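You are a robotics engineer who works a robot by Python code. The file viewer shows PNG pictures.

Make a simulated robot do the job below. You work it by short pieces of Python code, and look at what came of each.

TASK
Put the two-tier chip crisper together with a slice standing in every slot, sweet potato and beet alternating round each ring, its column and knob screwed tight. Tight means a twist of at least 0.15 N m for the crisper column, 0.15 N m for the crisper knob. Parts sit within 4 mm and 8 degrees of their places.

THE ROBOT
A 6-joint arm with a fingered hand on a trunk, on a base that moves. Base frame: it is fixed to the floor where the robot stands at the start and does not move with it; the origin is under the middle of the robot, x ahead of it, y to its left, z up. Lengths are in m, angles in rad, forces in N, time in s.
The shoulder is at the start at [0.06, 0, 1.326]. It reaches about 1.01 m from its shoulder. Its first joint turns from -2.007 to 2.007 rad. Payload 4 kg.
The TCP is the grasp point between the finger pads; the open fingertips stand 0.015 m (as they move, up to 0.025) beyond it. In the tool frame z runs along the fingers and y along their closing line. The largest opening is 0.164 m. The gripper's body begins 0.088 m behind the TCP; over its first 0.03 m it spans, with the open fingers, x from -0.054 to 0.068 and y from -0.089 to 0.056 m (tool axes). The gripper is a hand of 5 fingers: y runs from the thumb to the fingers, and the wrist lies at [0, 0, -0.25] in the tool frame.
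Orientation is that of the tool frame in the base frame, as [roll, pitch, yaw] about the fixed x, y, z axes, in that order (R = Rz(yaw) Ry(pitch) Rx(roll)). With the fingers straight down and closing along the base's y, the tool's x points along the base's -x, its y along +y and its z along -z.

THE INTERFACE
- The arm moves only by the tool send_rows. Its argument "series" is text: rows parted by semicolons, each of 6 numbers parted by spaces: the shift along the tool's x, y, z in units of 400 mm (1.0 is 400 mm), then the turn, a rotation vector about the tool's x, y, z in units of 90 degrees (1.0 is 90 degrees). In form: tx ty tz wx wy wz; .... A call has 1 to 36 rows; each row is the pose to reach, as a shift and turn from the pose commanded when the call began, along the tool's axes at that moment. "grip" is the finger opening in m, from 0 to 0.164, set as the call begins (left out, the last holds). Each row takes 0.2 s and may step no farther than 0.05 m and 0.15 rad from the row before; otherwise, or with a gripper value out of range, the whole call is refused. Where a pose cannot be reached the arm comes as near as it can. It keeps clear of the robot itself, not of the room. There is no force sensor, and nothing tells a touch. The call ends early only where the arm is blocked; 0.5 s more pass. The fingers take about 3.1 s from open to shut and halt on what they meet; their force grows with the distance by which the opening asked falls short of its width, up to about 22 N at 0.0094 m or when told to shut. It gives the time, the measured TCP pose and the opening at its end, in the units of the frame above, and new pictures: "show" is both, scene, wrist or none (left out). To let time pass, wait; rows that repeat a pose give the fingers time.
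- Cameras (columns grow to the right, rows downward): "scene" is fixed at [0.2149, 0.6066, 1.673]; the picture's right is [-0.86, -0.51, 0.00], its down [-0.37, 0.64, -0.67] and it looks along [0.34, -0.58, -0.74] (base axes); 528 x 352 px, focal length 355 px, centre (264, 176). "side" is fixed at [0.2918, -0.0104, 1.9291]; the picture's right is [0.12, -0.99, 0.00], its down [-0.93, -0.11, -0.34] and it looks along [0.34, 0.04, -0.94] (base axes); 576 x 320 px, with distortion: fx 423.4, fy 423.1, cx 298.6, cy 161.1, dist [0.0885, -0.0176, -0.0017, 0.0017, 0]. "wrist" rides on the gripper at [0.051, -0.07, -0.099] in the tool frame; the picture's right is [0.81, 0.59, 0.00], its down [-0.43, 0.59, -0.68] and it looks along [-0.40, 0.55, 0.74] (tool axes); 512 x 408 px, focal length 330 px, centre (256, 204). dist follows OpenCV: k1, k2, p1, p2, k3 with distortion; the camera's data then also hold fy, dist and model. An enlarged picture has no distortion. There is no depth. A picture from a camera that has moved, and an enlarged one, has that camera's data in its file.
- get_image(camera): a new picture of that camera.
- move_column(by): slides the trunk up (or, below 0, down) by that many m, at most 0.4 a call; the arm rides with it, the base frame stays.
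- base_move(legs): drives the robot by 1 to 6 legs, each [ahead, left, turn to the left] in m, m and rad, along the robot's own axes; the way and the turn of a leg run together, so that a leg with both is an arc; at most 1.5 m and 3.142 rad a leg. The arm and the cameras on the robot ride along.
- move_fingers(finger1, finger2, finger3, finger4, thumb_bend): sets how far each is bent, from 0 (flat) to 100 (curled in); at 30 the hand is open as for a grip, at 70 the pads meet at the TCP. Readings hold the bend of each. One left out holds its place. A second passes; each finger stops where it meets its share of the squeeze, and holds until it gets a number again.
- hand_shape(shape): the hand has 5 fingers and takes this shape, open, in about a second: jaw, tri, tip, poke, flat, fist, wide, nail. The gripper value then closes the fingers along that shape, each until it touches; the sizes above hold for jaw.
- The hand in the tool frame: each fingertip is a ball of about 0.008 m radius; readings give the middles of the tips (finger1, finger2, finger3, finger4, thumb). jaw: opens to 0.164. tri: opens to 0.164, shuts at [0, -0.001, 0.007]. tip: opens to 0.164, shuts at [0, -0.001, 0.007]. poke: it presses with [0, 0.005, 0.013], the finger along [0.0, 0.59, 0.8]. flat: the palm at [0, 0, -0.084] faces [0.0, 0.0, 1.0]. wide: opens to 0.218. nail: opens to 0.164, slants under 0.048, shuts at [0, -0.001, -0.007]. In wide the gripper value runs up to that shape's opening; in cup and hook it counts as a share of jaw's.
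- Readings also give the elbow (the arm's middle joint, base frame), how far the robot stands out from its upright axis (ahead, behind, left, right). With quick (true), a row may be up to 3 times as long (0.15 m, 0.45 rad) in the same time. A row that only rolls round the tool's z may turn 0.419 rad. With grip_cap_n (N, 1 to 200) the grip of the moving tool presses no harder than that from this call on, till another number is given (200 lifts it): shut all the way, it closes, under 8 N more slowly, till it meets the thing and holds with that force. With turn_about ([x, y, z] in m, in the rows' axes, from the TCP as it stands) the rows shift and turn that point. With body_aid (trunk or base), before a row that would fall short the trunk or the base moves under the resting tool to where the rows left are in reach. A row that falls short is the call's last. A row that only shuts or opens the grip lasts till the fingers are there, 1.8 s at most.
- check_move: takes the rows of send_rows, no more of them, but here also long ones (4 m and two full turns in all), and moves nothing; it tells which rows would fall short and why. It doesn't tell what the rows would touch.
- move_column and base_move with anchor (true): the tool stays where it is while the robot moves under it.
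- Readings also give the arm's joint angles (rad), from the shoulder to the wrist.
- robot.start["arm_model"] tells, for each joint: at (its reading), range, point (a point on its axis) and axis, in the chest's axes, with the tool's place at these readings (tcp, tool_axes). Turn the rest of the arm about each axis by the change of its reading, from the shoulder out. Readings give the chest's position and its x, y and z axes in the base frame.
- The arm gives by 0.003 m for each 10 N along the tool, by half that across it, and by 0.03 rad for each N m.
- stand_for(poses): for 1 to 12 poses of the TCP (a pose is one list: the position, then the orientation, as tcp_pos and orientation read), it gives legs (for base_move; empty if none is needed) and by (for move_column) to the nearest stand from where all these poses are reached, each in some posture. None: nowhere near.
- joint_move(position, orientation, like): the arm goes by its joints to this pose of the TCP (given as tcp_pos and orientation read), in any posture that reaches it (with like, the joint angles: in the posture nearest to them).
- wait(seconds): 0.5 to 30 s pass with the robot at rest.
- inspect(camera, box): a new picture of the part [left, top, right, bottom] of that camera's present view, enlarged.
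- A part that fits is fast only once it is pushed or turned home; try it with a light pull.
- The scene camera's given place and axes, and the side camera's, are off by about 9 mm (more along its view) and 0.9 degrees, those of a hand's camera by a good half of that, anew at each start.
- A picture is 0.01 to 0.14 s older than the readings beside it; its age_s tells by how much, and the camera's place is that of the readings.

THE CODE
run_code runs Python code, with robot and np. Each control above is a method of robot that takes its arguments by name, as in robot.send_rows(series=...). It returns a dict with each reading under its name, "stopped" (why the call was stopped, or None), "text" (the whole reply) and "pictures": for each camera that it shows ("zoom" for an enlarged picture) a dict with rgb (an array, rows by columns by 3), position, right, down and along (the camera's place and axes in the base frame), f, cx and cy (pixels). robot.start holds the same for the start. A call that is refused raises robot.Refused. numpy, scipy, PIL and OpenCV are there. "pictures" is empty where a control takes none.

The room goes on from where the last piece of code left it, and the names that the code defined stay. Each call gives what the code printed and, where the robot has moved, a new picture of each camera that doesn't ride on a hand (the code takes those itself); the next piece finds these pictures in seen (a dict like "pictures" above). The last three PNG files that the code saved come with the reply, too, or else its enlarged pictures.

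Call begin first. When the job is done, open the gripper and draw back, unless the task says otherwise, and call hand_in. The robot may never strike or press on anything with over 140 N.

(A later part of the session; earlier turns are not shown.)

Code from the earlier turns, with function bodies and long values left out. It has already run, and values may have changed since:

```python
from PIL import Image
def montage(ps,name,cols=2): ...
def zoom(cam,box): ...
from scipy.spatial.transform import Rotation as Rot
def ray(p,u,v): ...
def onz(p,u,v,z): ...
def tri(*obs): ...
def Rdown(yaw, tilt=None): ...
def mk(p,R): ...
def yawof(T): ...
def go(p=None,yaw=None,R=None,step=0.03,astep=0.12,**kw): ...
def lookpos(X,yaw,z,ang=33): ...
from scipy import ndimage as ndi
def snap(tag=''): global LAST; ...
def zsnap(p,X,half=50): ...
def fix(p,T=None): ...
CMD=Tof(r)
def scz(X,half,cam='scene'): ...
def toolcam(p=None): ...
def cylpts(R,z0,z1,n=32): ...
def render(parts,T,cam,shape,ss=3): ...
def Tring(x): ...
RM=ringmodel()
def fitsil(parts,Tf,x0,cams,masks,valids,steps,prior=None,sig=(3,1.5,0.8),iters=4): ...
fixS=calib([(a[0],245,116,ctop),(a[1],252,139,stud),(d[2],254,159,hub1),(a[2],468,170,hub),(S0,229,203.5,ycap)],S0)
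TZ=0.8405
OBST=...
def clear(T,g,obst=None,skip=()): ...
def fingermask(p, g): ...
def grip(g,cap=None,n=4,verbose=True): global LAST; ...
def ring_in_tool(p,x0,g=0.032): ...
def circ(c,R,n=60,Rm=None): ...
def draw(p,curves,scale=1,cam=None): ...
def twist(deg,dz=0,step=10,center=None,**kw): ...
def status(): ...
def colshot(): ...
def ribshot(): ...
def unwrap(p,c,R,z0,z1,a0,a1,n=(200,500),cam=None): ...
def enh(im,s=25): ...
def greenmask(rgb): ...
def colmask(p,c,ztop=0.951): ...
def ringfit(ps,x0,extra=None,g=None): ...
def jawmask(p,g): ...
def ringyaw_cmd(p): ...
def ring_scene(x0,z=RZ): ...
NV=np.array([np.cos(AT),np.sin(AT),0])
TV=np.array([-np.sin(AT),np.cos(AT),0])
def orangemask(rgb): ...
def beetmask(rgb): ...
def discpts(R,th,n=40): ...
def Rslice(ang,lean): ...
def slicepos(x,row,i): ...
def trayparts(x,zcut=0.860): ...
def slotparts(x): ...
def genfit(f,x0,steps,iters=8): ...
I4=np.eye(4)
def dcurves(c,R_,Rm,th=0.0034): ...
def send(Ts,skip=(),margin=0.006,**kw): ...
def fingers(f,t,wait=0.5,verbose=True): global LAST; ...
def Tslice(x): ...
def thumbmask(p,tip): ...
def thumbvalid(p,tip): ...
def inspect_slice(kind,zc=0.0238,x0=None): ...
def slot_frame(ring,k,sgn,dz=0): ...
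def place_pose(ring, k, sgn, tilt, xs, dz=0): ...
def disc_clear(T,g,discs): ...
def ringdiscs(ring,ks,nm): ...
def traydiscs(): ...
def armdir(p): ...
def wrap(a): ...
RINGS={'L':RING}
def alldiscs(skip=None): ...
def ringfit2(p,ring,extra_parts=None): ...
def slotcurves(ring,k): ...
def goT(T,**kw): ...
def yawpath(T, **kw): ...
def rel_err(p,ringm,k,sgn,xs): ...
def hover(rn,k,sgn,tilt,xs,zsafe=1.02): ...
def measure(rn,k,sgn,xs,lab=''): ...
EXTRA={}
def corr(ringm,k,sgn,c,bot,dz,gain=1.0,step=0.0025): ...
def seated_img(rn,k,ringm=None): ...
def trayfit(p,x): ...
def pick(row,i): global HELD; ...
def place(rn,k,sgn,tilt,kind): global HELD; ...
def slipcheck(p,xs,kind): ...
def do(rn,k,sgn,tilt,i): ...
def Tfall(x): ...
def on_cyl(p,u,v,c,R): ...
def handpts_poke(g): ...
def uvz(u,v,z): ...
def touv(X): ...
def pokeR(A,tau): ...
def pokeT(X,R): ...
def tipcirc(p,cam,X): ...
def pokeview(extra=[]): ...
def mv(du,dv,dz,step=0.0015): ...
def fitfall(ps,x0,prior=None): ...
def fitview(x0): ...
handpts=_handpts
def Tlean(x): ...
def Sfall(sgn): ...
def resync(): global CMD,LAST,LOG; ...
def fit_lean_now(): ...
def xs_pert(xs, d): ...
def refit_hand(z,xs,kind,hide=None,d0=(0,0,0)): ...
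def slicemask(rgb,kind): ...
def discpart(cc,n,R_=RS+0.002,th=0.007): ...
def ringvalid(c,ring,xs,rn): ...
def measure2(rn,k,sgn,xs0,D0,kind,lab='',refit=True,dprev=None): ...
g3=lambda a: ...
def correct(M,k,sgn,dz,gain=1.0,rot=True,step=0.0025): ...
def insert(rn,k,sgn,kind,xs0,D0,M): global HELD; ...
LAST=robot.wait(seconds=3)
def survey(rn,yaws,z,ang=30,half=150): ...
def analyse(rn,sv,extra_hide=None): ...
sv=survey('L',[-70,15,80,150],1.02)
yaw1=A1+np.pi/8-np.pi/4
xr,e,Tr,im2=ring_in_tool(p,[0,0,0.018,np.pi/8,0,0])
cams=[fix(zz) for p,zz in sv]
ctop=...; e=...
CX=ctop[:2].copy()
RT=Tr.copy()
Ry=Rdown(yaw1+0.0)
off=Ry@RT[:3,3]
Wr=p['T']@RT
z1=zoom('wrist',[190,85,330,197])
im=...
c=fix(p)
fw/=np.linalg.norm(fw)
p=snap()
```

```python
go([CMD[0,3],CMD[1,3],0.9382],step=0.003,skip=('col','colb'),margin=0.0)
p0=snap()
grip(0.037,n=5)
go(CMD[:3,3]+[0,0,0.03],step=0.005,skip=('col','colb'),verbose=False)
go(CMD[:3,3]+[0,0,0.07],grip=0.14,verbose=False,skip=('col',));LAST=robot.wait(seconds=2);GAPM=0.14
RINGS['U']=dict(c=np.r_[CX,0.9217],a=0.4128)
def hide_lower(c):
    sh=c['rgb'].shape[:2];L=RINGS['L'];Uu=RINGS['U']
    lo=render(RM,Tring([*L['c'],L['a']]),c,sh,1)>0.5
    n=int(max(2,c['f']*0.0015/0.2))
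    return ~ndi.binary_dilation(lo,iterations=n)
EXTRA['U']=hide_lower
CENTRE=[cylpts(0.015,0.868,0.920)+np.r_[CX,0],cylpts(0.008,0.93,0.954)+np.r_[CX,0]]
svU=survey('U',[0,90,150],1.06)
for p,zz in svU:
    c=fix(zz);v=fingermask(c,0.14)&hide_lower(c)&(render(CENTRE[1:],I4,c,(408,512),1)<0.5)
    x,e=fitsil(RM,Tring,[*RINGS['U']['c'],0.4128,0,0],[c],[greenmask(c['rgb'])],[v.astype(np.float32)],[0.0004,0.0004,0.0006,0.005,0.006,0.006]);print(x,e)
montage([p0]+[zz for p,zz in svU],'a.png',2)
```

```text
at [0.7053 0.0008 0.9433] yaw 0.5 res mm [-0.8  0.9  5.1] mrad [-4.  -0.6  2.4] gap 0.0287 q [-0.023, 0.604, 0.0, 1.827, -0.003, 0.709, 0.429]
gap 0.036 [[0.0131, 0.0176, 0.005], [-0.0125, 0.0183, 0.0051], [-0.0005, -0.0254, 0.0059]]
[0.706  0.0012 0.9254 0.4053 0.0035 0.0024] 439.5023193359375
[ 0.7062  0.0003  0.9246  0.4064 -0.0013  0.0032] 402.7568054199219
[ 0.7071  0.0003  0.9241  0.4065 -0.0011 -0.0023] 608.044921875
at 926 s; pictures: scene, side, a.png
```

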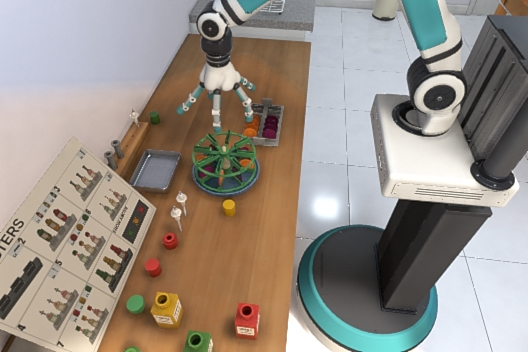

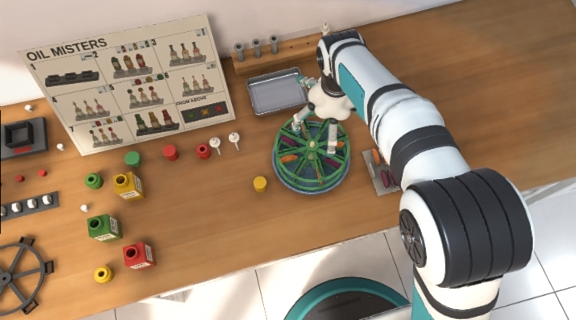

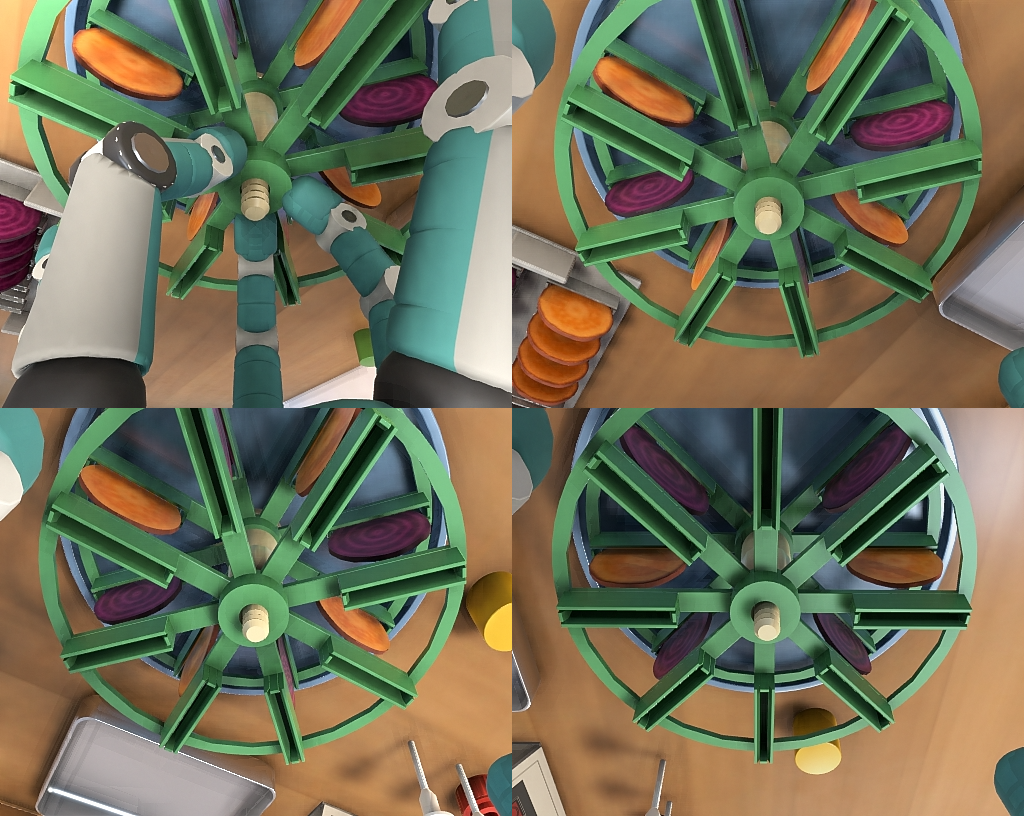

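```python
RINGS['U']=dict(c=np.array([0.7064,0.0006,0.9247]),a=0.406)
OBST['upper']=(0.7064,0.0006,0.097,0.942)
yawpath(mk([0.62,0.0,1.08],Rdown(np.radians(60))),verbose=False)
r=robot.base_move(legs=[[0,0.22,0]]);print(r['text'])
SH=np.array(r['chest position'][:2])+0.0593*np.array(r['chest axes'][0][:2])
print(SH,r['chest axes'])
hd=r['robot x, y, heading'][2];SH=np.array(r['robot x, y, heading'][:2])+0.0593*np.array([np.cos(hd),np.sin(hd)]);print(SH)
def armdir(p):
    d=p[:2]-SH;return np.arctan2(d[1],d[0])
resync()
KN=np.array([0.6353,0.4695,0.8718])
kv=[]
for yd,z,an in [(130,1.03,35),(80,1.04,24)]:
    y=np.radians(yd);T=mk(lookpos(KN,y,z,an),Rdown(y));print(T[:3,3],T[:3,3]@NV,clear(T,0.14));yawpath(T,verbose=True);p=snap();kv+=[p,zsnap(p,KN-[0,0,0.01],55)]
montage(kv,'a.png',2)
```

```text
time_s: 931.3
tcp_pos: [0.5299, 0.205, 1.0796]
orientation: [-3.139, 0.0, 2.619]
finger_gap: 0.139
shape: tri
bend: [0.0, 36.0, 36.0, 0.0, 36.0]
fingertips: [[0.112, -0.0375, -0.0118], [0.0451, 0.0629, 0.0068], [-0.045, 0.0614, 0.0067], [-0.1118, -0.0367, -0.0089], [-0.0003, -0.0785, 0.0068]]
joint angles: [-0.103, 0.187, 0.0, 2.037, 0.0, 0.918, -0.527]
elbow: [0.2286, 0.0337, 1.5454]
trunk travel left (down, up): [-0.735, 0.255]
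robot x, y, heading: [0.0842, -0.0473, 0.413]
stands out: [0.599, 0.334, 0.308, 0.308]
chest position: [0.0851, -0.0427, 1.2063]
chest axes: [[0.9146, 0.4044, -0.0011], [-0.4044, 0.9146, -0.0013], [0.0005, 0.0016, 1.0]]
[ 0.1393 -0.0187] [[0.9146, 0.4044, -0.0011], [-0.4044, 0.9146, -0.0013], [0.0005, 0.0016, 1.0]]
[ 0.1385 -0.0235]
rebase [-0.7867  0.4984 -0.2497] [ 0.0431 -0.1983  0.7125]
[0.6417 0.3762 1.03  ] 0.7377467750699696 ('canola', 0.0698)
at [0.6407 0.3769 1.0311] yaw 130.0 res mm [-1.   0.7  1.1] mrad [-4.6  1.4 -1.5] gap 0.139 q [-0.251, 0.728, 0.0, 1.346, 0.0, 1.068, -1.599]
[0.612  0.4471 1.04  ] 0.738120851722655 ('canola', 0.0848)
at [0.6119 0.4469 1.0399] yaw 80.0 res mm [-0.1 -0.2 -0.1] mrad [-3.2  2.6 -2.1] gap 0.139 q [-0.361, 0.789, 0.0, 1.216, 0.0, 1.136, -0.616]
at 945 s; pictures: scene, side, a.png
```

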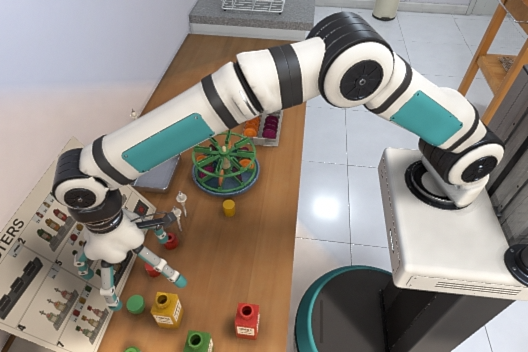

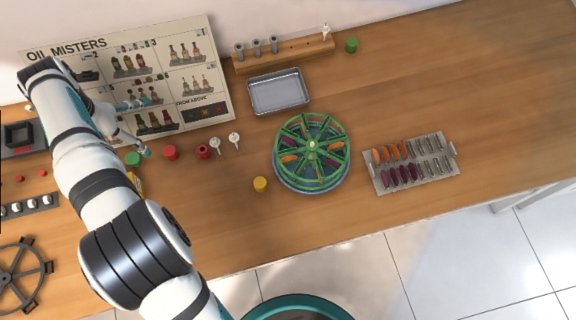

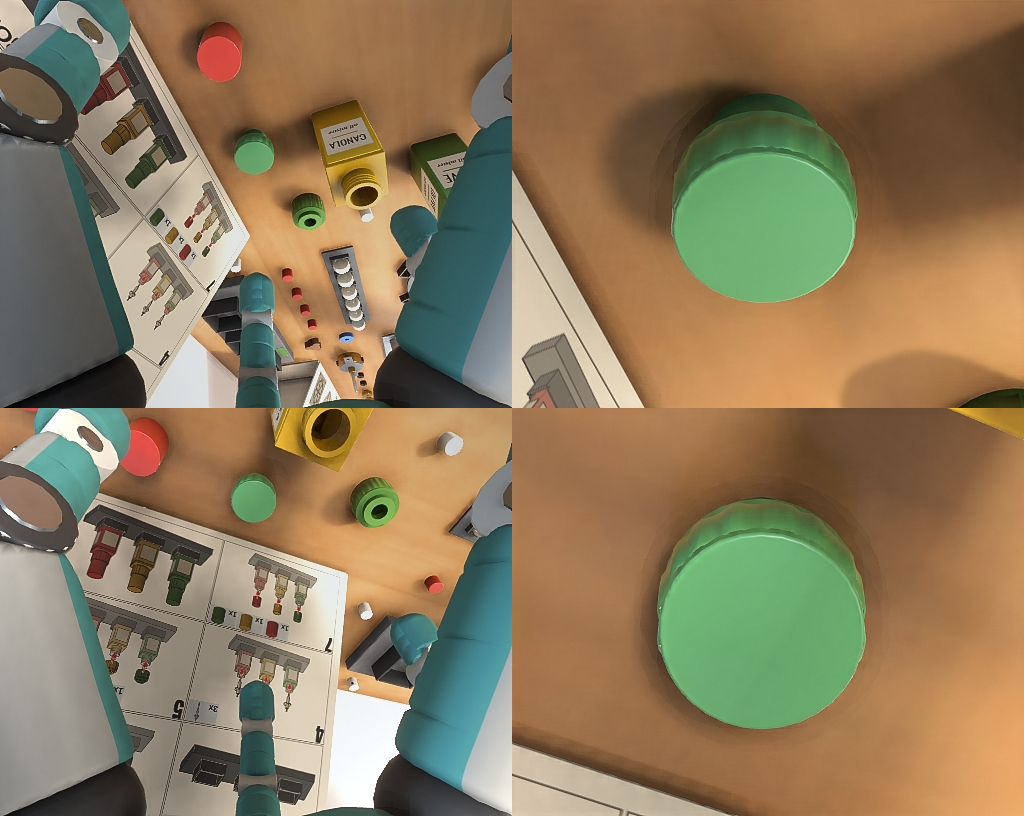

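```python
K0,K1,K2,K3=[fix(q) for q in kv]
kt,e=tri((K1,251.5,227),(K3,250,221.5),(fixS(d_knob0:=zoom('scene',[95,275,183,334])),244,166)) if False else tri((K1,251.5,228),(K3,250,222));print(kt,e)
print('dia',np.linalg.norm(onz(K3,147,222,kt[2])-onz(K3,353,222,kt[2])))
print('head bottom',on_cyl(K1,253,111,kt[:2],0.0195),on_cyl(K3,250,90,kt[:2],0.0195),'neck',onz(K1,253,93,TZ)-kt)
print('neck top',tri((K0,364,196),(K2,329,23)))
cs_=[tri((K0,383,152),(K2,0,0))[0]] if False else None
c1,e=tri((K0,332,207),(K2,275,34));print('corner',c1,e)
c2,e=tri((K0,389,199),(K2,340,63));print('corner',c2,e)
zb=(c1[2]+c2[2])/2
print('corners',onz(K0,325,164,zb),onz(K0,384,152,zb),onz(K0,311,114,TZ),onz(K0,358,101,TZ))
pa,e=tri((K0,249,233),(K2,347,166));print('poster corner',pa,e,pa@NV)
pb,e=tri((K0,160,216),(K2,218,207));print('poster pt',pb,e,pb@NV)
pc_,e=tri((K0,186,333),(K2,318,332));print('poster pt',pc_,e,pc_@NV)
print('gcol',tri((K0,310,221),(K2,380,103)),'redcap',tri((K0,219,58),(K2,140,41)))
```

```text
[0.6361 0.4685 0.8715] [0.0005698297812581915, 0.0005698297812580523]
dia 0.03791658013656943
head bottom [0.6372 0.449  0.8588] [0.6219 0.4551 0.858 ] neck [ 0.0006 -0.013  -0.031 ]
neck top (array([0.5544, 0.4462, 0.947 ]), [0.00010368193523498219, 0.00010368193523506882])
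corner [0.5808 0.4284 0.9723] [0.008199288472287965, 0.008199288472287963]
corner [0.5532 0.443  0.9716] [0.014590424207328461, 0.014590424207328482]
corners [0.5981 0.4003 0.972 ] [0.5651 0.3899 0.972 ] [0.5827 0.4361 0.8405] [0.5407 0.4204 0.8405]
poster corner [0.6351 0.6155 0.8374] [0.0007386563293985443, 0.0007386563293986542] 0.8253176608289171
poster pt [0.7212 0.5038 0.9205] [0.0007806421010688989, 0.0007806421010688653] 0.8608131200735145
poster pt [0.6971 0.5953 1.0028] [0.01549505871508062, 0.015495058715080778] 0.874438422438493
gcol (array([0.5659, 0.5578, 0.8663]), [0.0001789343881795846, 0.00017893438817951135]) redcap (array([0.6677, 0.377 , 0.8696]), [0.0014669739808809395, 0.0014669739808809])
at 945 s; pictures: none, as the robot has not moved
```

```python
KN=np.array([0.6361,0.4685,0.8715])
o,dv=ray(K0,325,164);s_=((np.array([0.5827,0.4361])-o[:2])@dv[:2])/(dv[:2]@dv[:2]);print('bottle top',o+s_*dv)
def handpts_jaw(g):
    P=[]
    def seg(a,b,r,n=6):
        for s in np.linspace(0,1,n): P.append(list(np.array(a)*(1-s)+np.array(b)*s)+[r])
    for ang in (54,126,-18,198,270):
        d=np.array([np.cos(np.radians(ang)),np.sin(np.radians(ang)),0]);r=g/2+0.008;w=0.001 if ang==270 else 0
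        k1=d*(r+0.013)+[0,0,-0.010];k2=d*(r+0.033)+[0,0,-0.042]
        seg(d*r+[0,0,0.007],k1,0.0098+w);seg(k1,k2,0.0105+w);seg(k2,d*0.047+[0,0,-0.09],0.0115+w)
    P+=[[0,0,-0.125,0.06],[0.058,-0.08,-0.112,0.025]]
    return np.array(P)
BOT=np.array([0.5540,0.4490,0])
def clear_special(T,g):
    P=handpts(g);X=P[:,:3]@T[:3,:3].T+T[:3,3];d=X-BOT
    a_=np.maximum(np.abs(d@NV)-0.0232,0);b_=np.maximum(np.abs(d@TV)-0.0232,0);h=np.maximum(X[:,2]-0.93,0)
    cb=np.min(np.sqrt(a_**2+b_**2+h**2)-P[:,3])
    cn=np.min(np.hypot(np.maximum(np.hypot(d[:,0],d[:,1])-0.017,0),np.maximum(X[:,2]-0.948,0))-P[:,3])
    cp=np.min(((0.826+0.42*(X[:,2]-TZ))-X@NV)*0.922-P[:,3])
    return round(cb*1e3,1),round(cn*1e3,1),round(cp*1e3,1)
handpts=handpts_jaw
OBST['gcol']=(0.566,0.558,0.022,0.868);OBST['redcap']=(0.6677,0.377,0.018,0.875)
OB2={k:v for k,v in OBST.items() if k!='canola'}
best=[]
for yd in range(-110,220,3):
    T=mk([KN[0],KN[1],0.8705],Rdown(np.radians(yd)));c=clear_special(T,0.048);best.append((min(c),yd,c,clear(T,0.048,OB2)))
for b_ in sorted(best,reverse=True)[:12]: print(b_)
```

```text
bottle top [0.5825 0.436  0.9221]
(np.float64(6.1), 193, (np.float64(6.1), np.float64(20.8), np.float64(9.2)), ('redcap', 0.0232))
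(np.float64(6.1), 121, (np.float64(6.1), np.float64(20.8), np.float64(10.2)), ('redcap', 0.0222))
(np.float64(5.7), 49, (np.float64(5.7), np.float64(9.5), np.float64(10.2)), ('redcap', 0.0232))
(np.float64(5.1), -23, (np.float64(5.1), np.float64(20.6), np.float64(10.2)), ('redcap', 0.0232))
(np.float64(3.7), 190, (np.float64(3.7), np.float64(17.4), np.float64(9.8)), ('redcap', 0.0223))
(np.float64(3.7), 118, (np.float64(3.7), np.float64(17.4), np.float64(10.8)), ('redcap', 0.0213))
(np.float64(3.7), -26, (np.float64(3.7), np.float64(17.4), np.float64(10.8)), ('redcap', 0.0223))
(np.float64(2.8), 196, (np.float64(2.8), np.float64(18.2), np.float64(8.7)), ('redcap', 0.0243))
(np.float64(2.8), 124, (np.float64(2.8), np.float64(18.2), np.float64(9.7)), ('redcap', 0.0233))
(np.float64(2.8), 52, (np.float64(2.8), np.float64(9.5), np.float64(9.7)), ('redcap', 0.0243))
(np.float64(2.8), -92, (np.float64(2.8), np.float64(18.2), np.float64(3.2)), ('redcap', 0.0243))
(np.float64(2.7), 46, (np.float64(2.7), np.float64(9.5), np.float64(10.8)), ('redcap', 0.0223))
at 945 s; pictures: none, as the robot has not moved
```

```python
yk=np.radians(121)
yawpath(mk([0.60,0.40,1.04],Rdown(yk)),verbose=False)
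robot.hand_shape(shape='jaw');grip(0.048,n=16);GAPM=0.048
for z in np.arange(1.04,0.87,-0.02): print(round(z,2),clear_special(mk([KN[0],KN[1],z],Rdown(yk)),0.048),end='; ')
go([KN[0],KN[1],1.04],verbose=False);go([KN[0],KN[1],0.96],step=0.02,skip=('canola',),verbose=False);go([KN[0],KN[1],0.915],step=0.008,skip=('canola',))
def botcurves():
    return [np.array([BOT+a_*0.0225*NV+b_*0.0225*TV+[0,0,z] for a_,b_ in [(1,1),(1,-1),(-1,-1),(-1,1),(1,1)]]) for z in (TZ,0.922)]
p=snap();z=zsnap(p,KN,80);print(np.linalg.inv(p['T'])@np.r_[KN,1])
s=zoom('scene',[95,255,205,328])
montage([draw(p,[circ(KN,0.019)]+botcurves()),draw(z,[circ(KN,0.019),circ(KN-[0,0,0.015],0.0193)]),s,scz(KN+[0,0,0.03],70,'side')],'a.png',2)
```

```text
gap 0.0482 [[0.0188, 0.0261, 0.0065], [-0.0191, 0.0268, 0.0071], [-0.0001, -0.0314, 0.0064]]
1.04 (np.float64(97.9), np.float64(86.0), np.float64(75.8)); 1.02 (np.float64(79.0), np.float64(68.9), np.float64(68.1)); 1.0 (np.float64(60.7), np.float64(53.3), np.float64(60.4)); 0.98 (np.float64(43.6), np.float64(41.1), np.float64(52.6)); 0.96 (np.float64(29.3), np.float64(33.0), np.float64(44.9)); 0.94 (np.float64(19.0), np.float64(26.4), np.float64(37.1)); 0.92 (np.float64(10.7), np.float64(23.0), np.float64(29.4)); 0.9 (np.float64(7.7), np.float64(20.8), np.float64(21.6)); 0.88 (np.float64(6.1), np.float64(20.8), np.float64(13.9)); at [0.6349 0.4691 0.9148] yaw 121.0 res mm [-1.2  0.6 -0.2] mrad [-3.8  1.2 -1.5] gap 0.0482 q [-0.36, 1.066, 0.0, 1.047, -0.002, 1.028, -1.333]
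[-0.0003 -0.001   0.0433  1.    ]
at 958 s; pictures: scene, side, a.png
```

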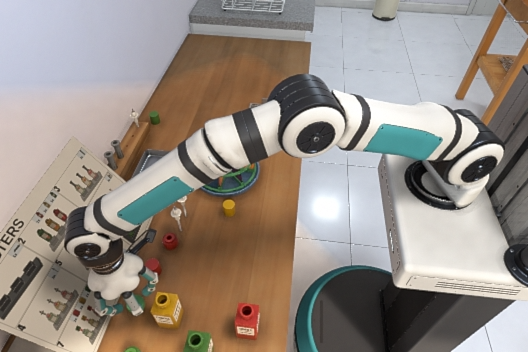

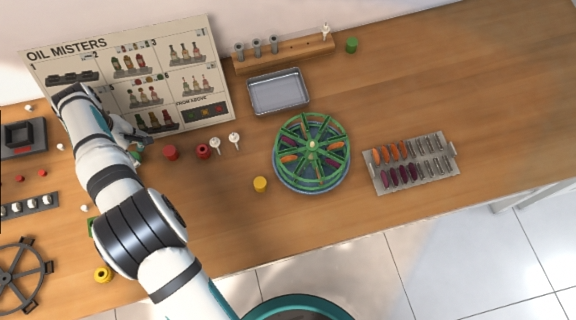

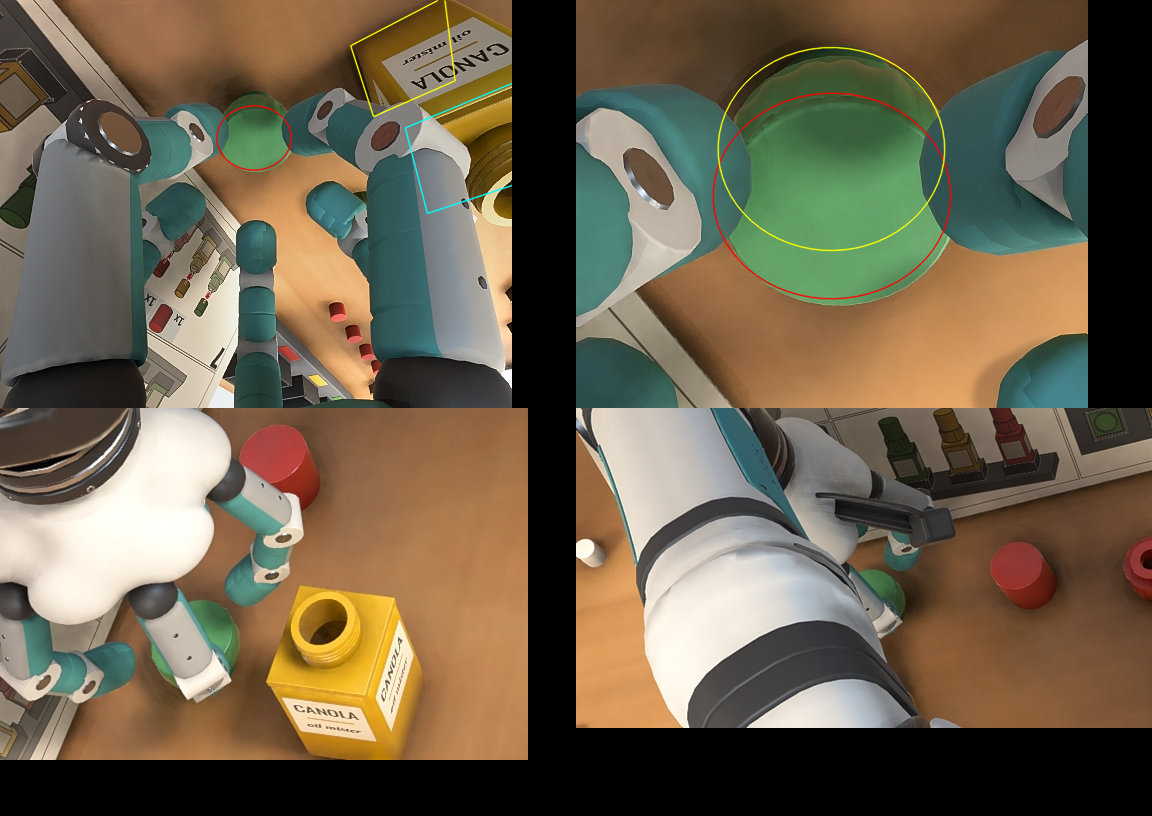

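```python
d_=CMD[:3,:3]@np.array([-0.0005,0.0003,0])
go([CMD[0,3]+d_[0],CMD[1,3]+d_[1],0.8705],step=0.005,skip=('canola',))
pa=snap();s1=zoom('scene',[95,255,205,328])
grip(0.024,14,n=8);print(LAST['fingertips'])
pb=snap()
go(CMD[:3,3]+[0,0,0.03],step=0.005,skip=('canola',))
pc=snap();s2=zoom('scene',[95,255,205,328])
KT=[circ([0,0,-0.001],0.019),circ([0,0,0.014],0.0193),circ([0,0,0.030],0.012)]
montage([draw(pa,KT,1,toolcam(pa)),draw(pc,KT,1,toolcam(pc)),s1,s2],'a.png',2)
```

```text
at [0.6346 0.4702 0.8706] yaw 121.0 res mm [-1.8  1.2  0.1] mrad [-3.8  1.2 -1.5] gap 0.0482 q [-0.361, 1.145, 0.0, 1.021, -0.002, 0.976, -1.332]
gap 0.033 [[0.0145, 0.0178, 0.0055], [-0.0141, 0.0199, 0.0063], [0.0002, -0.0237, 0.0057]]
[[0.0224, -0.0073, 0.0052], [0.0145, 0.0178, 0.0055], [-0.0141, 0.0199, 0.0063], [-0.0226, -0.0068, 0.0063], [0.0002, -0.0237, 0.0057]]
at [0.6363 0.469  0.9007] yaw 121.0 res mm [-0.1 -0.   0.2] mrad [-2.1  2.3 -1.5] gap 0.033 q [-0.361, 1.091, 0.0, 1.04, -0.002, 1.011, -1.332]
at 966 s; pictures: scene, side, a.png
```

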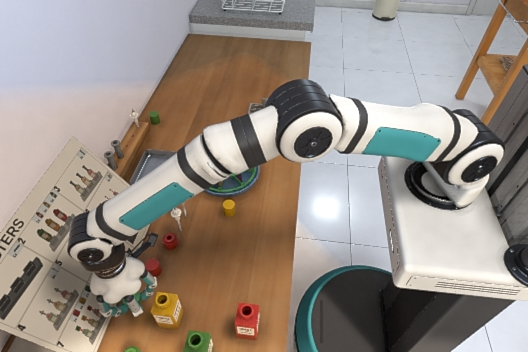

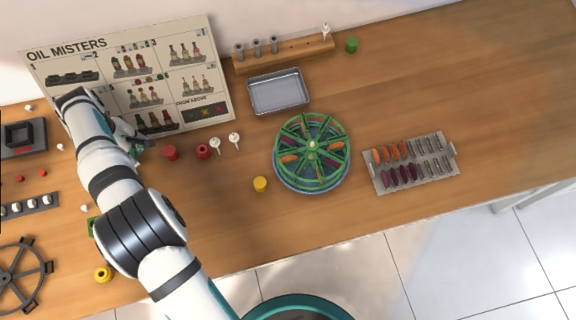

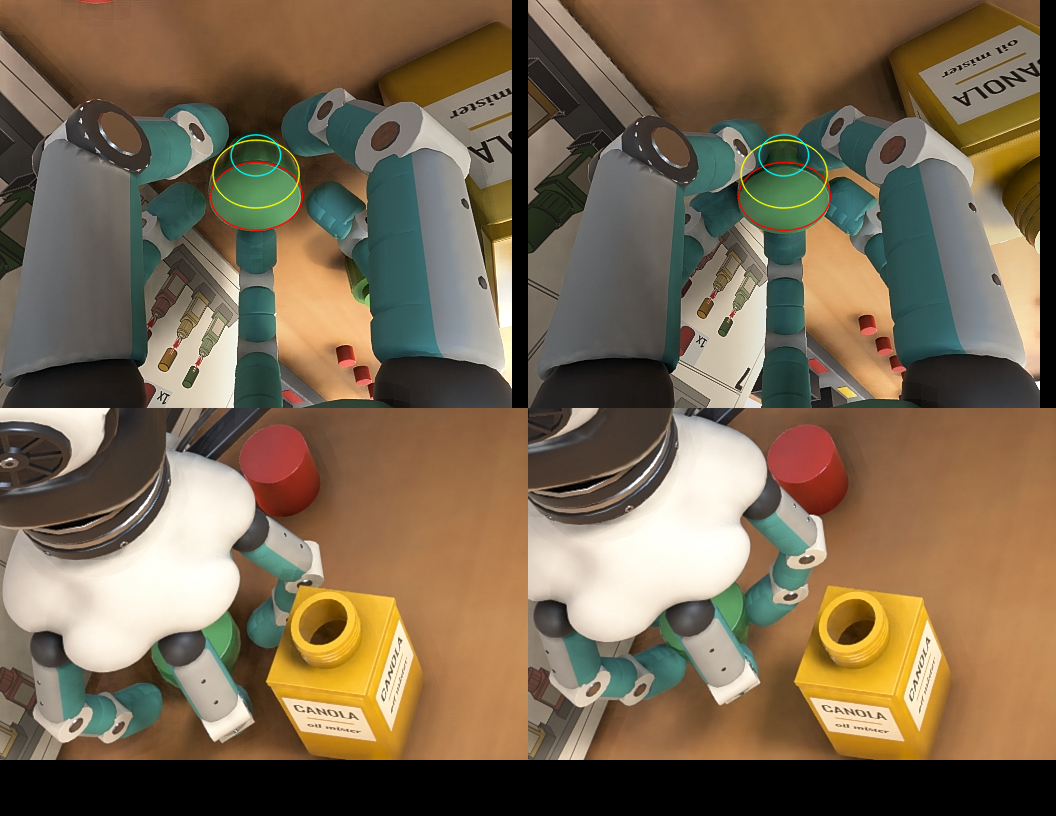

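```python
go([CMD[0,3],CMD[1,3],1.04],step=0.015,skip=('canola',),verbose=False);GAPM=0.036
yawpath(mk([0.60,0.22,1.04],Rdown(np.radians(140))),verbose=False)
ykk=np.radians(160)
yawpath(mk([CX[0],CX[1],1.04],Rdown(ykk)),verbose=False)
go([CX[0],CX[1],0.992],step=0.008,skip=('col',))
p=snap();z=zoom('wrist',[200,85,312,174]);z['T']=p['T']
kb=(p['T']@[0,0,0.030,1])[:3];print(kb)
im=draw(z,[circ([*CX,0.9372],0.016),circ([*CX,0.9372],0.00575),circ(kb,0.012),circ([kb[0],kb[1],0.9372],0.00575)],2)
Image.fromarray(im).save('a.png')
s=scz(np.r_[CX,0.965],28);cs=fixS(s)
montage([p,draw(s,[circ([*CX,0.9372],0.016),circ(kb,0.012)],1,cs)],'b.png',2)
```

```text
at [0.7062 0.0011 0.9931] yaw 160.0 res mm [0.6 0.3 1.1] mrad [-1.9  3.5 -0.1] gap 0.0335 q [0.38, 0.602, 0.0, 1.672, 0.0, 0.867, -2.756]
[0.7069 0.0013 0.9624]
at 976 s; pictures: scene, side, a.png, b.png
```

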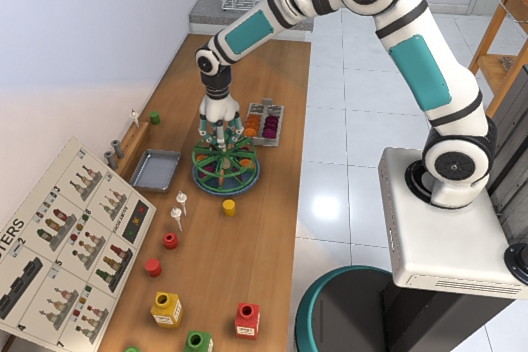

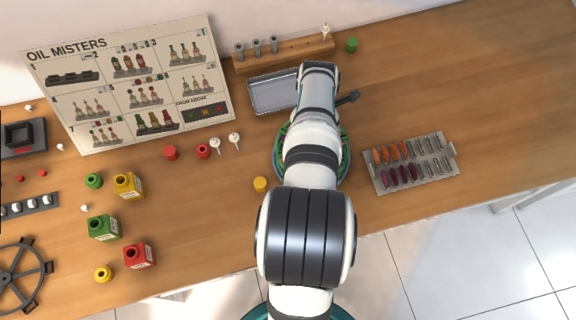

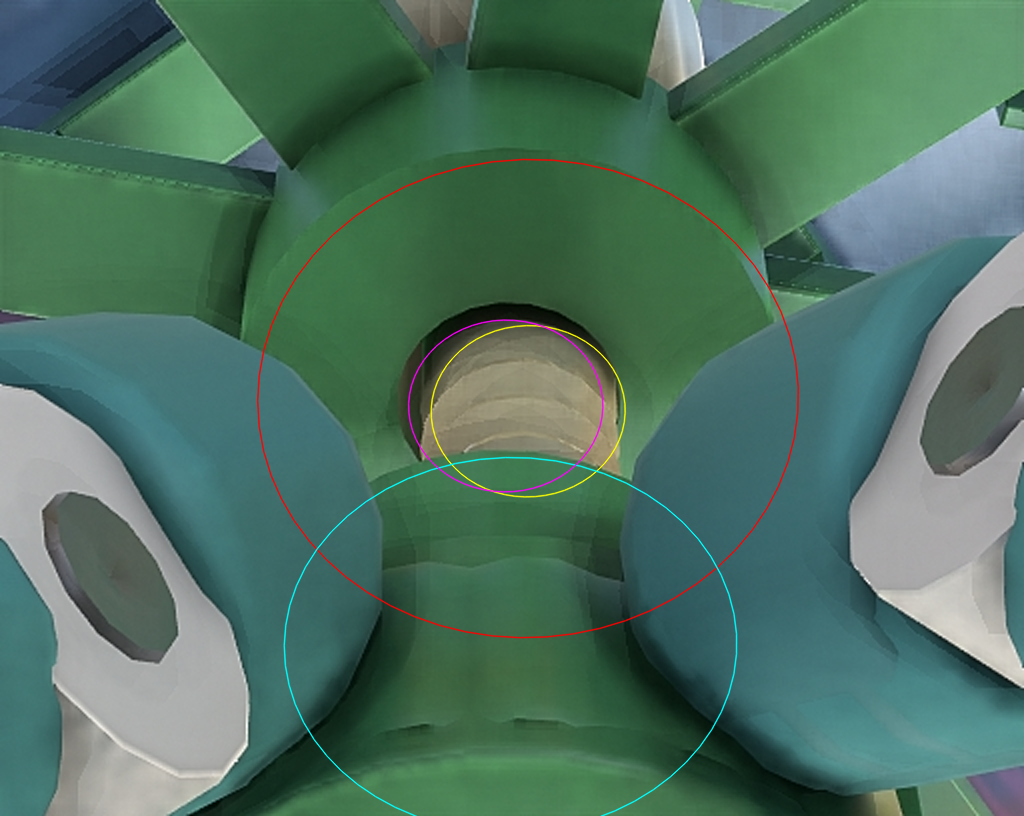

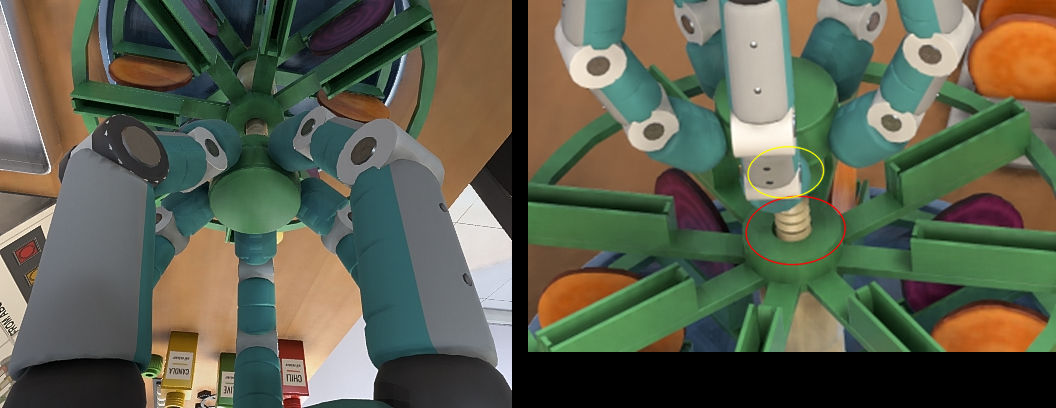

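```python
SK=('col','colb','upper')
def kshot(): return zoom('scene',[194,124,254,164])
go(CMD[:3,3]+0.0007*fix(p)['right']+[0,0,-0.004],skip=SK,verbose=False)
for z in [0.982,0.979,0.977]:
    go([CMD[0,3],CMD[1,3],z],step=0.002,skip=SK,verbose=False);p=status()
ims=[kshot()];ws=[zoom('wrist',[190,85,322,190])]
for k in range(2):
    twist(-72,-0.0008,verbose=False,skip=SK);p=status();ims.append(kshot());ws.append(zoom('wrist',[190,85,322,190]))
montage(ws+ims,'a.png',3)
```

```text
cmd z 0.9820 yaw 160 meas [0.7043 0.0017 0.981 ] rot [-0.7  0.3  0.4] 0.0337 q7 -2.756
cmd z 0.9790 yaw 160 meas [0.7052 0.001  0.9785] rot [-1.1  0.6 -0.8] 0.0337 q7 -2.756
cmd z 0.9770 yaw 160 meas [0.7052 0.001  0.9784] rot [-1.1  0.4 -0.7] 0.0338 q7 -2.756
cmd z 0.9762 yaw 88 meas [0.7057 0.0015 0.9776] rot [-0.7 -4.5  0.6] 0.0345 q7 -1.501
cmd z 0.9754 yaw 16 meas [0.7059 0.0015 0.9772] rot [-1.2 -5.   0.9] 0.0345 q7 -0.244
at 985 s; pictures: scene, side, a.png
```

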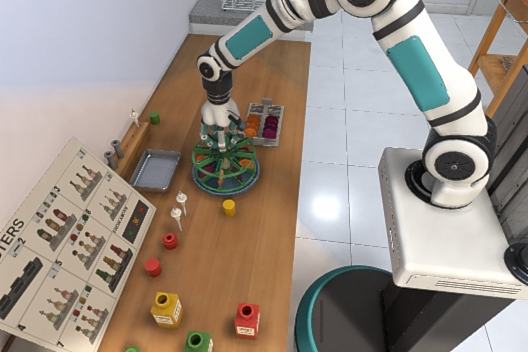

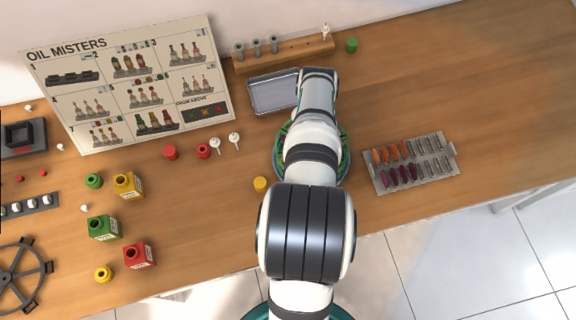

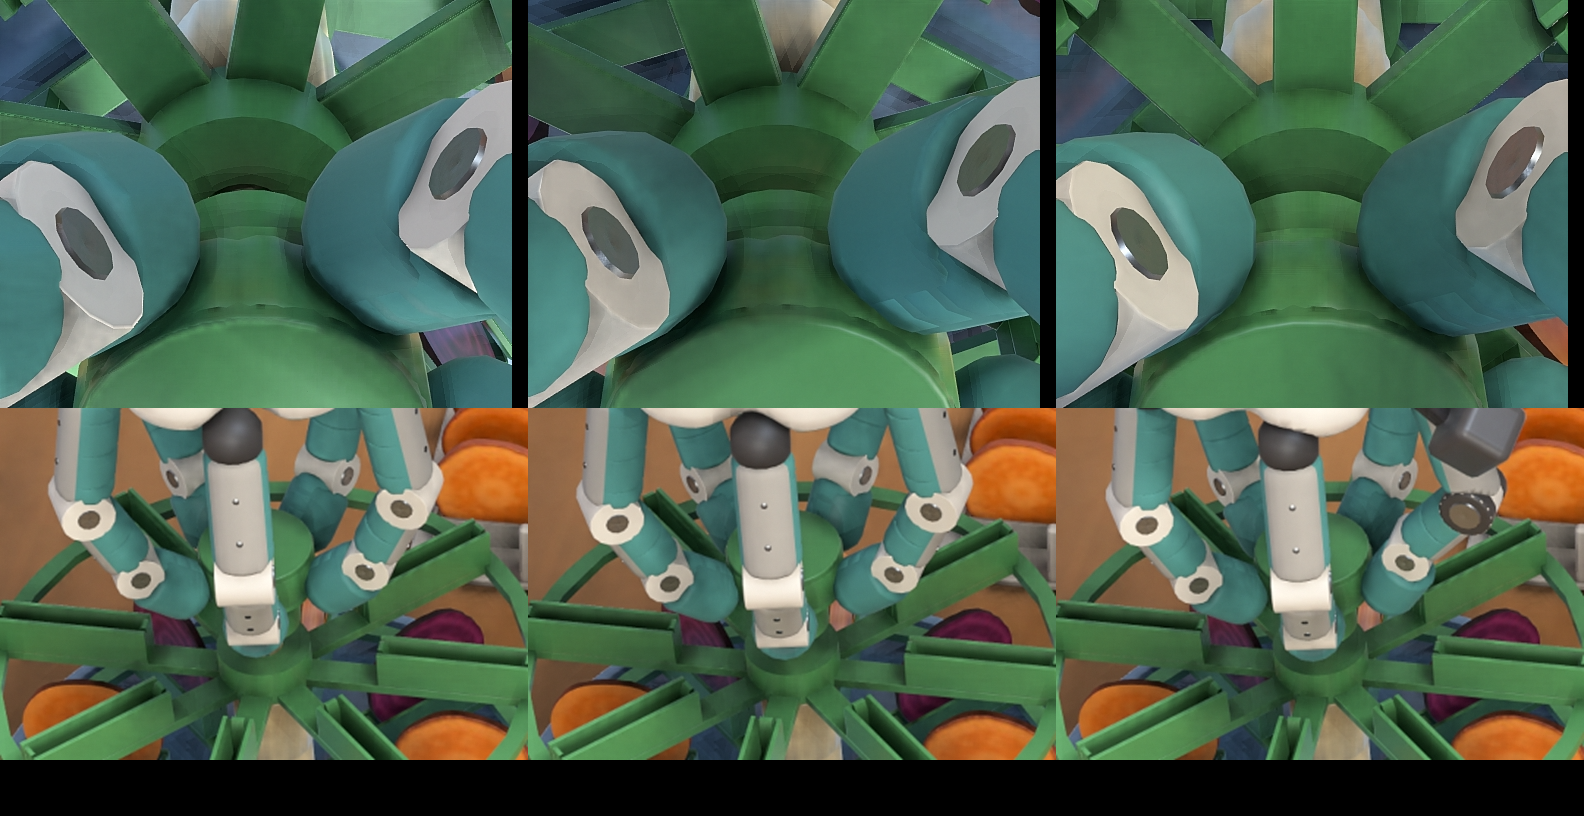

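```python
twist(-178,-0.002,verbose=False,skip=SK);p=status();ims=[kshot()];ws=[zoom('wrist',[190,85,322,190])]
go([CMD[0,3],CMD[1,3],p['T'][2,3]+0.0015],step=0.002,skip=SK,verbose=False);p=status();ims.append(kshot());ws.append(zoom('wrist',[190,85,322,190]))
montage(ws+ims,'a.png',2)
```

```text
cmd z 0.9734 yaw -162 meas [0.7057 0.0013 0.9742] rot [-1.  -4.8  3. ] 0.0344 q7 2.861
cmd z 0.9757 yaw -162 meas [0.7057 0.0013 0.9744] rot [-1.  -4.4  2.9] 0.0344 q7 2.861
at 991 s; pictures: scene, side, a.png
```

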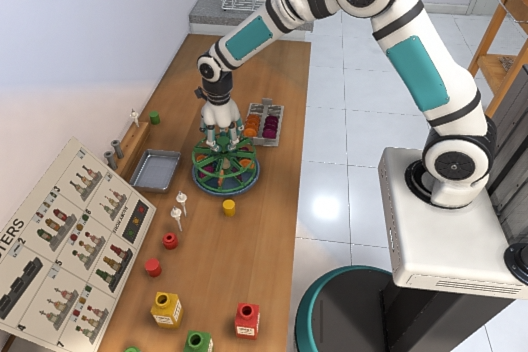

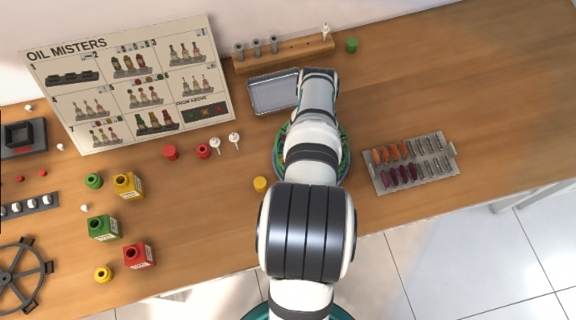

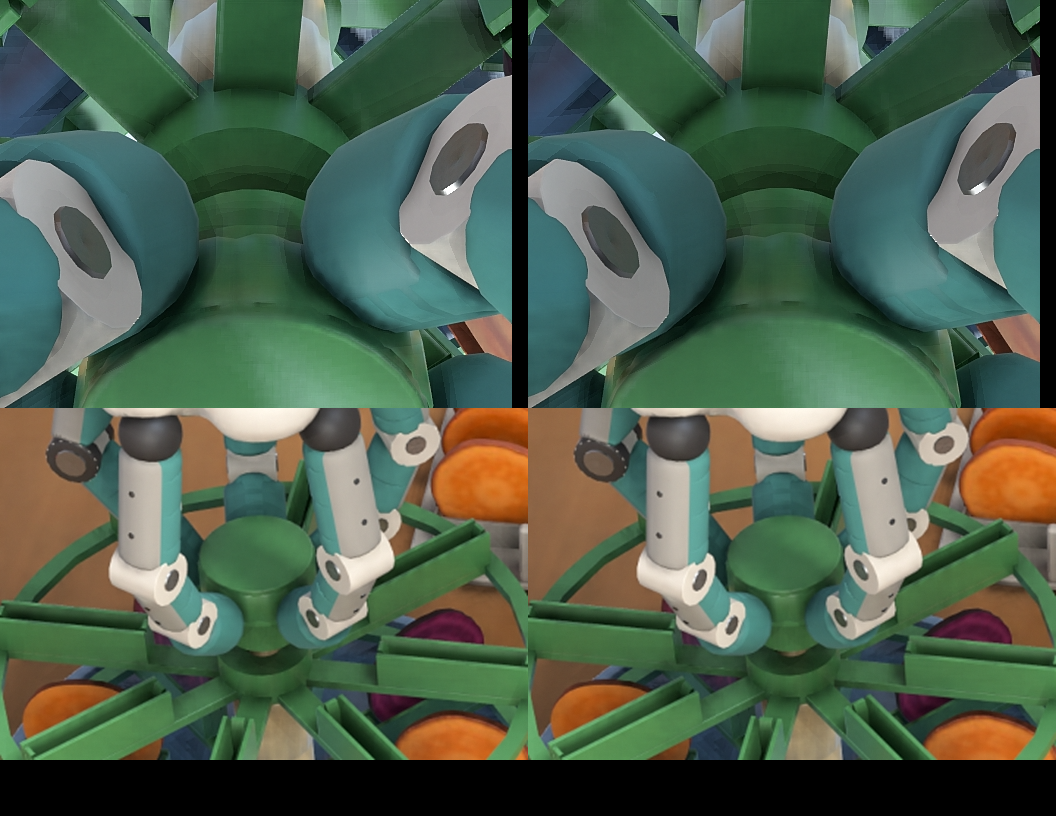

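```python
def regrip(z,gopen,gclose,cap,yaw_to=160):
    grip(gopen,n=5,verbose=False)
    cur=np.degrees(yawof(CMD));d=(yaw_to-cur)%360
    twist(d,z-CMD[2,3],step=20,verbose=False,skip=SK)
    grip(gclose,cap,n=8,verbose=False)
regrip(0.9745,0.050,0.024,14);p=status()
twist(-22,-0.0012,verbose=False,skip=SK);twist(-300,-0.0035,verbose=False,skip=SK);p=status();ims=[kshot()];ws=[zoom('wrist',[190,85,322,190])]
go(CMD[:3,3]+[0,0,0.001],verbose=False,skip=SK)
regrip(0.9708,0.050,0.024,14);p=status()
twist(-20,-0.0017,verbose=False,skip=SK);twist(-130,-0.0015,verbose=False,skip=SK);p=status()
def lag(p): return Rot.from_matrix(p['T'][:3,:3]@CMD[:3,:3].T).as_rotvec()[2]*1e3
for k in range(7):
    twist(-24,-0.00028,step=6,verbose=False,skip=SK);p=status()
    if lag(p)>7: break
ims.append(kshot());ws.append(zoom('wrist',[190,85,322,190]))
montage(ws+ims,'a.png',2)
```

```text
cmd z 0.9745 yaw 160 meas [0.7054 0.0012 0.9726] rot [ 5.1  3.8 -4.6] 0.0375 q7 -2.761
cmd z 0.9698 yaw -162 meas [0.7038 0.0008 0.9686] rot [-0.3  5.2 -1.4] 0.038 q7 2.862
cmd z 0.9708 yaw 160 meas [0.7052 0.0005 0.9693] rot [ 4.6  1.7 -2. ] 0.0359 q7 -2.759
cmd z 0.9676 yaw 10 meas [0.7044 0.0001 0.9669] rot [ 4.3  1.5 -0.8] 0.0364 q7 -0.145
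cmd z 0.9673 yaw -14 meas [0.7042 0.0002 0.9667] rot [-0.2  2.3  1.8] 0.0363 q7 0.276
cmd z 0.9670 yaw -38 meas [0.7045 0.002  0.9663] rot [4.7 0.1 3.9] 0.0358 q7 0.688
cmd z 0.9668 yaw -62 meas [0.7045 0.0015 0.9657] rot [ 4.1 -0.7  2. ] 0.0359 q7 1.11
cmd z 0.9665 yaw -86 meas [0.7052 0.0013 0.9656] rot [ 2.8 -2.  -0.7] 0.0359 q7 1.534
cmd z 0.9662 yaw -110 meas [0.7052 0.0018 0.9652] rot [-0.3 -0.8 -0.4] 0.0359 q7 1.955
cmd z 0.9659 yaw -134 meas [0.7052 0.0012 0.9651] rot [-1.   1.5  0.8] 0.036 q7 2.374
cmd z 0.9656 yaw -158 meas [0.7051 0.0006 0.9649] rot [-2.6  1.3  4.1] 0.0365 q7 2.791
at 1038 s; pictures: scene, side, a.png
```

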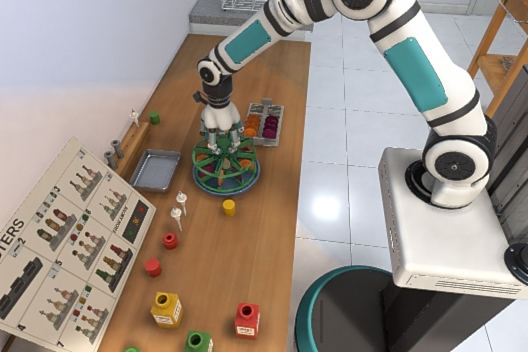

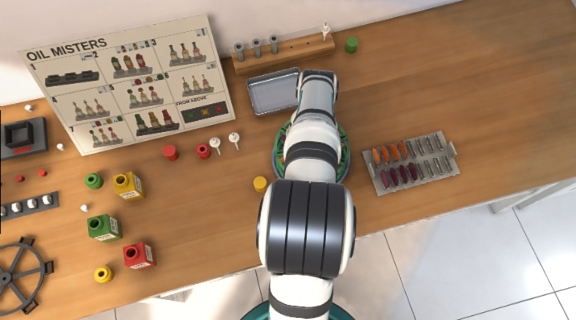

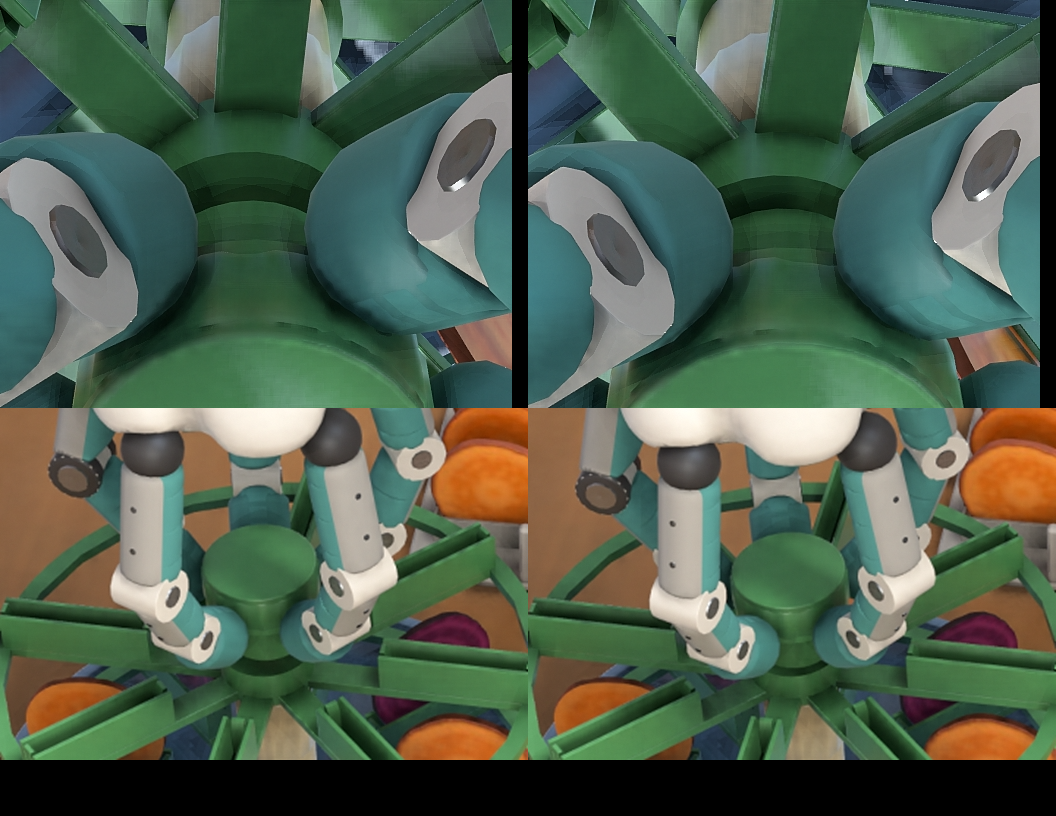

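```python
regrip(0.9665,0.050,0.024,16);p=status()
twist(-20,-0.0028,verbose=False,skip=SK);twist(-80,-0.0009,verbose=False,skip=SK);p=status()
L_=[]
for k in range(20):
    st=10 if (not L_ or L_[-1]<5) else 5
    twist(-st,-0.0001,step=3.4,verbose=False,skip=SK);p=status();L_.append(lag(p))
    if L_[-1]>11: break
montage([zoom('wrist',[190,85,322,190]),kshot()],'a.png',2)
```

```text
cmd z 0.9665 yaw 160 meas [0.7056 0.0019 0.9649] rot [ 3.   3.3 -3.6] 0.0303 q7 -2.759
cmd z 0.9628 yaw 60 meas [0.7046 0.001  0.9641] rot [-2.  -1.8 -2.3] 0.0301 q7 -1.009
cmd z 0.9627 yaw 50 meas [0.7046 0.0012 0.9634] rot [-3.3  1.7 -0.4] 0.0298 q7 -0.833
cmd z 0.9626 yaw 40 meas [0.7048 0.0007 0.9637] rot [-2.4 -2.4  3.5] 0.0297 q7 -0.665
cmd z 0.9625 yaw 30 meas [0.7051 0.0006 0.9636] rot [ 0.6  1.6 -1.3] 0.0298 q7 -0.489
cmd z 0.9624 yaw 20 meas [0.705  0.0007 0.9633] rot [-3.3  0.7  0.2] 0.0303 q7 -0.311
cmd z 0.9623 yaw 10 meas [0.704  0.0006 0.9642] rot [-0.6  1.6  6.5] 0.0304 q7 -0.148
cmd z 0.9622 yaw 5 meas [0.7037 0.0004 0.9639] rot [-1.4 -0.6 14. ] 0.0303 q7 -0.065
at 1060 s; pictures: scene, side, a.png
```

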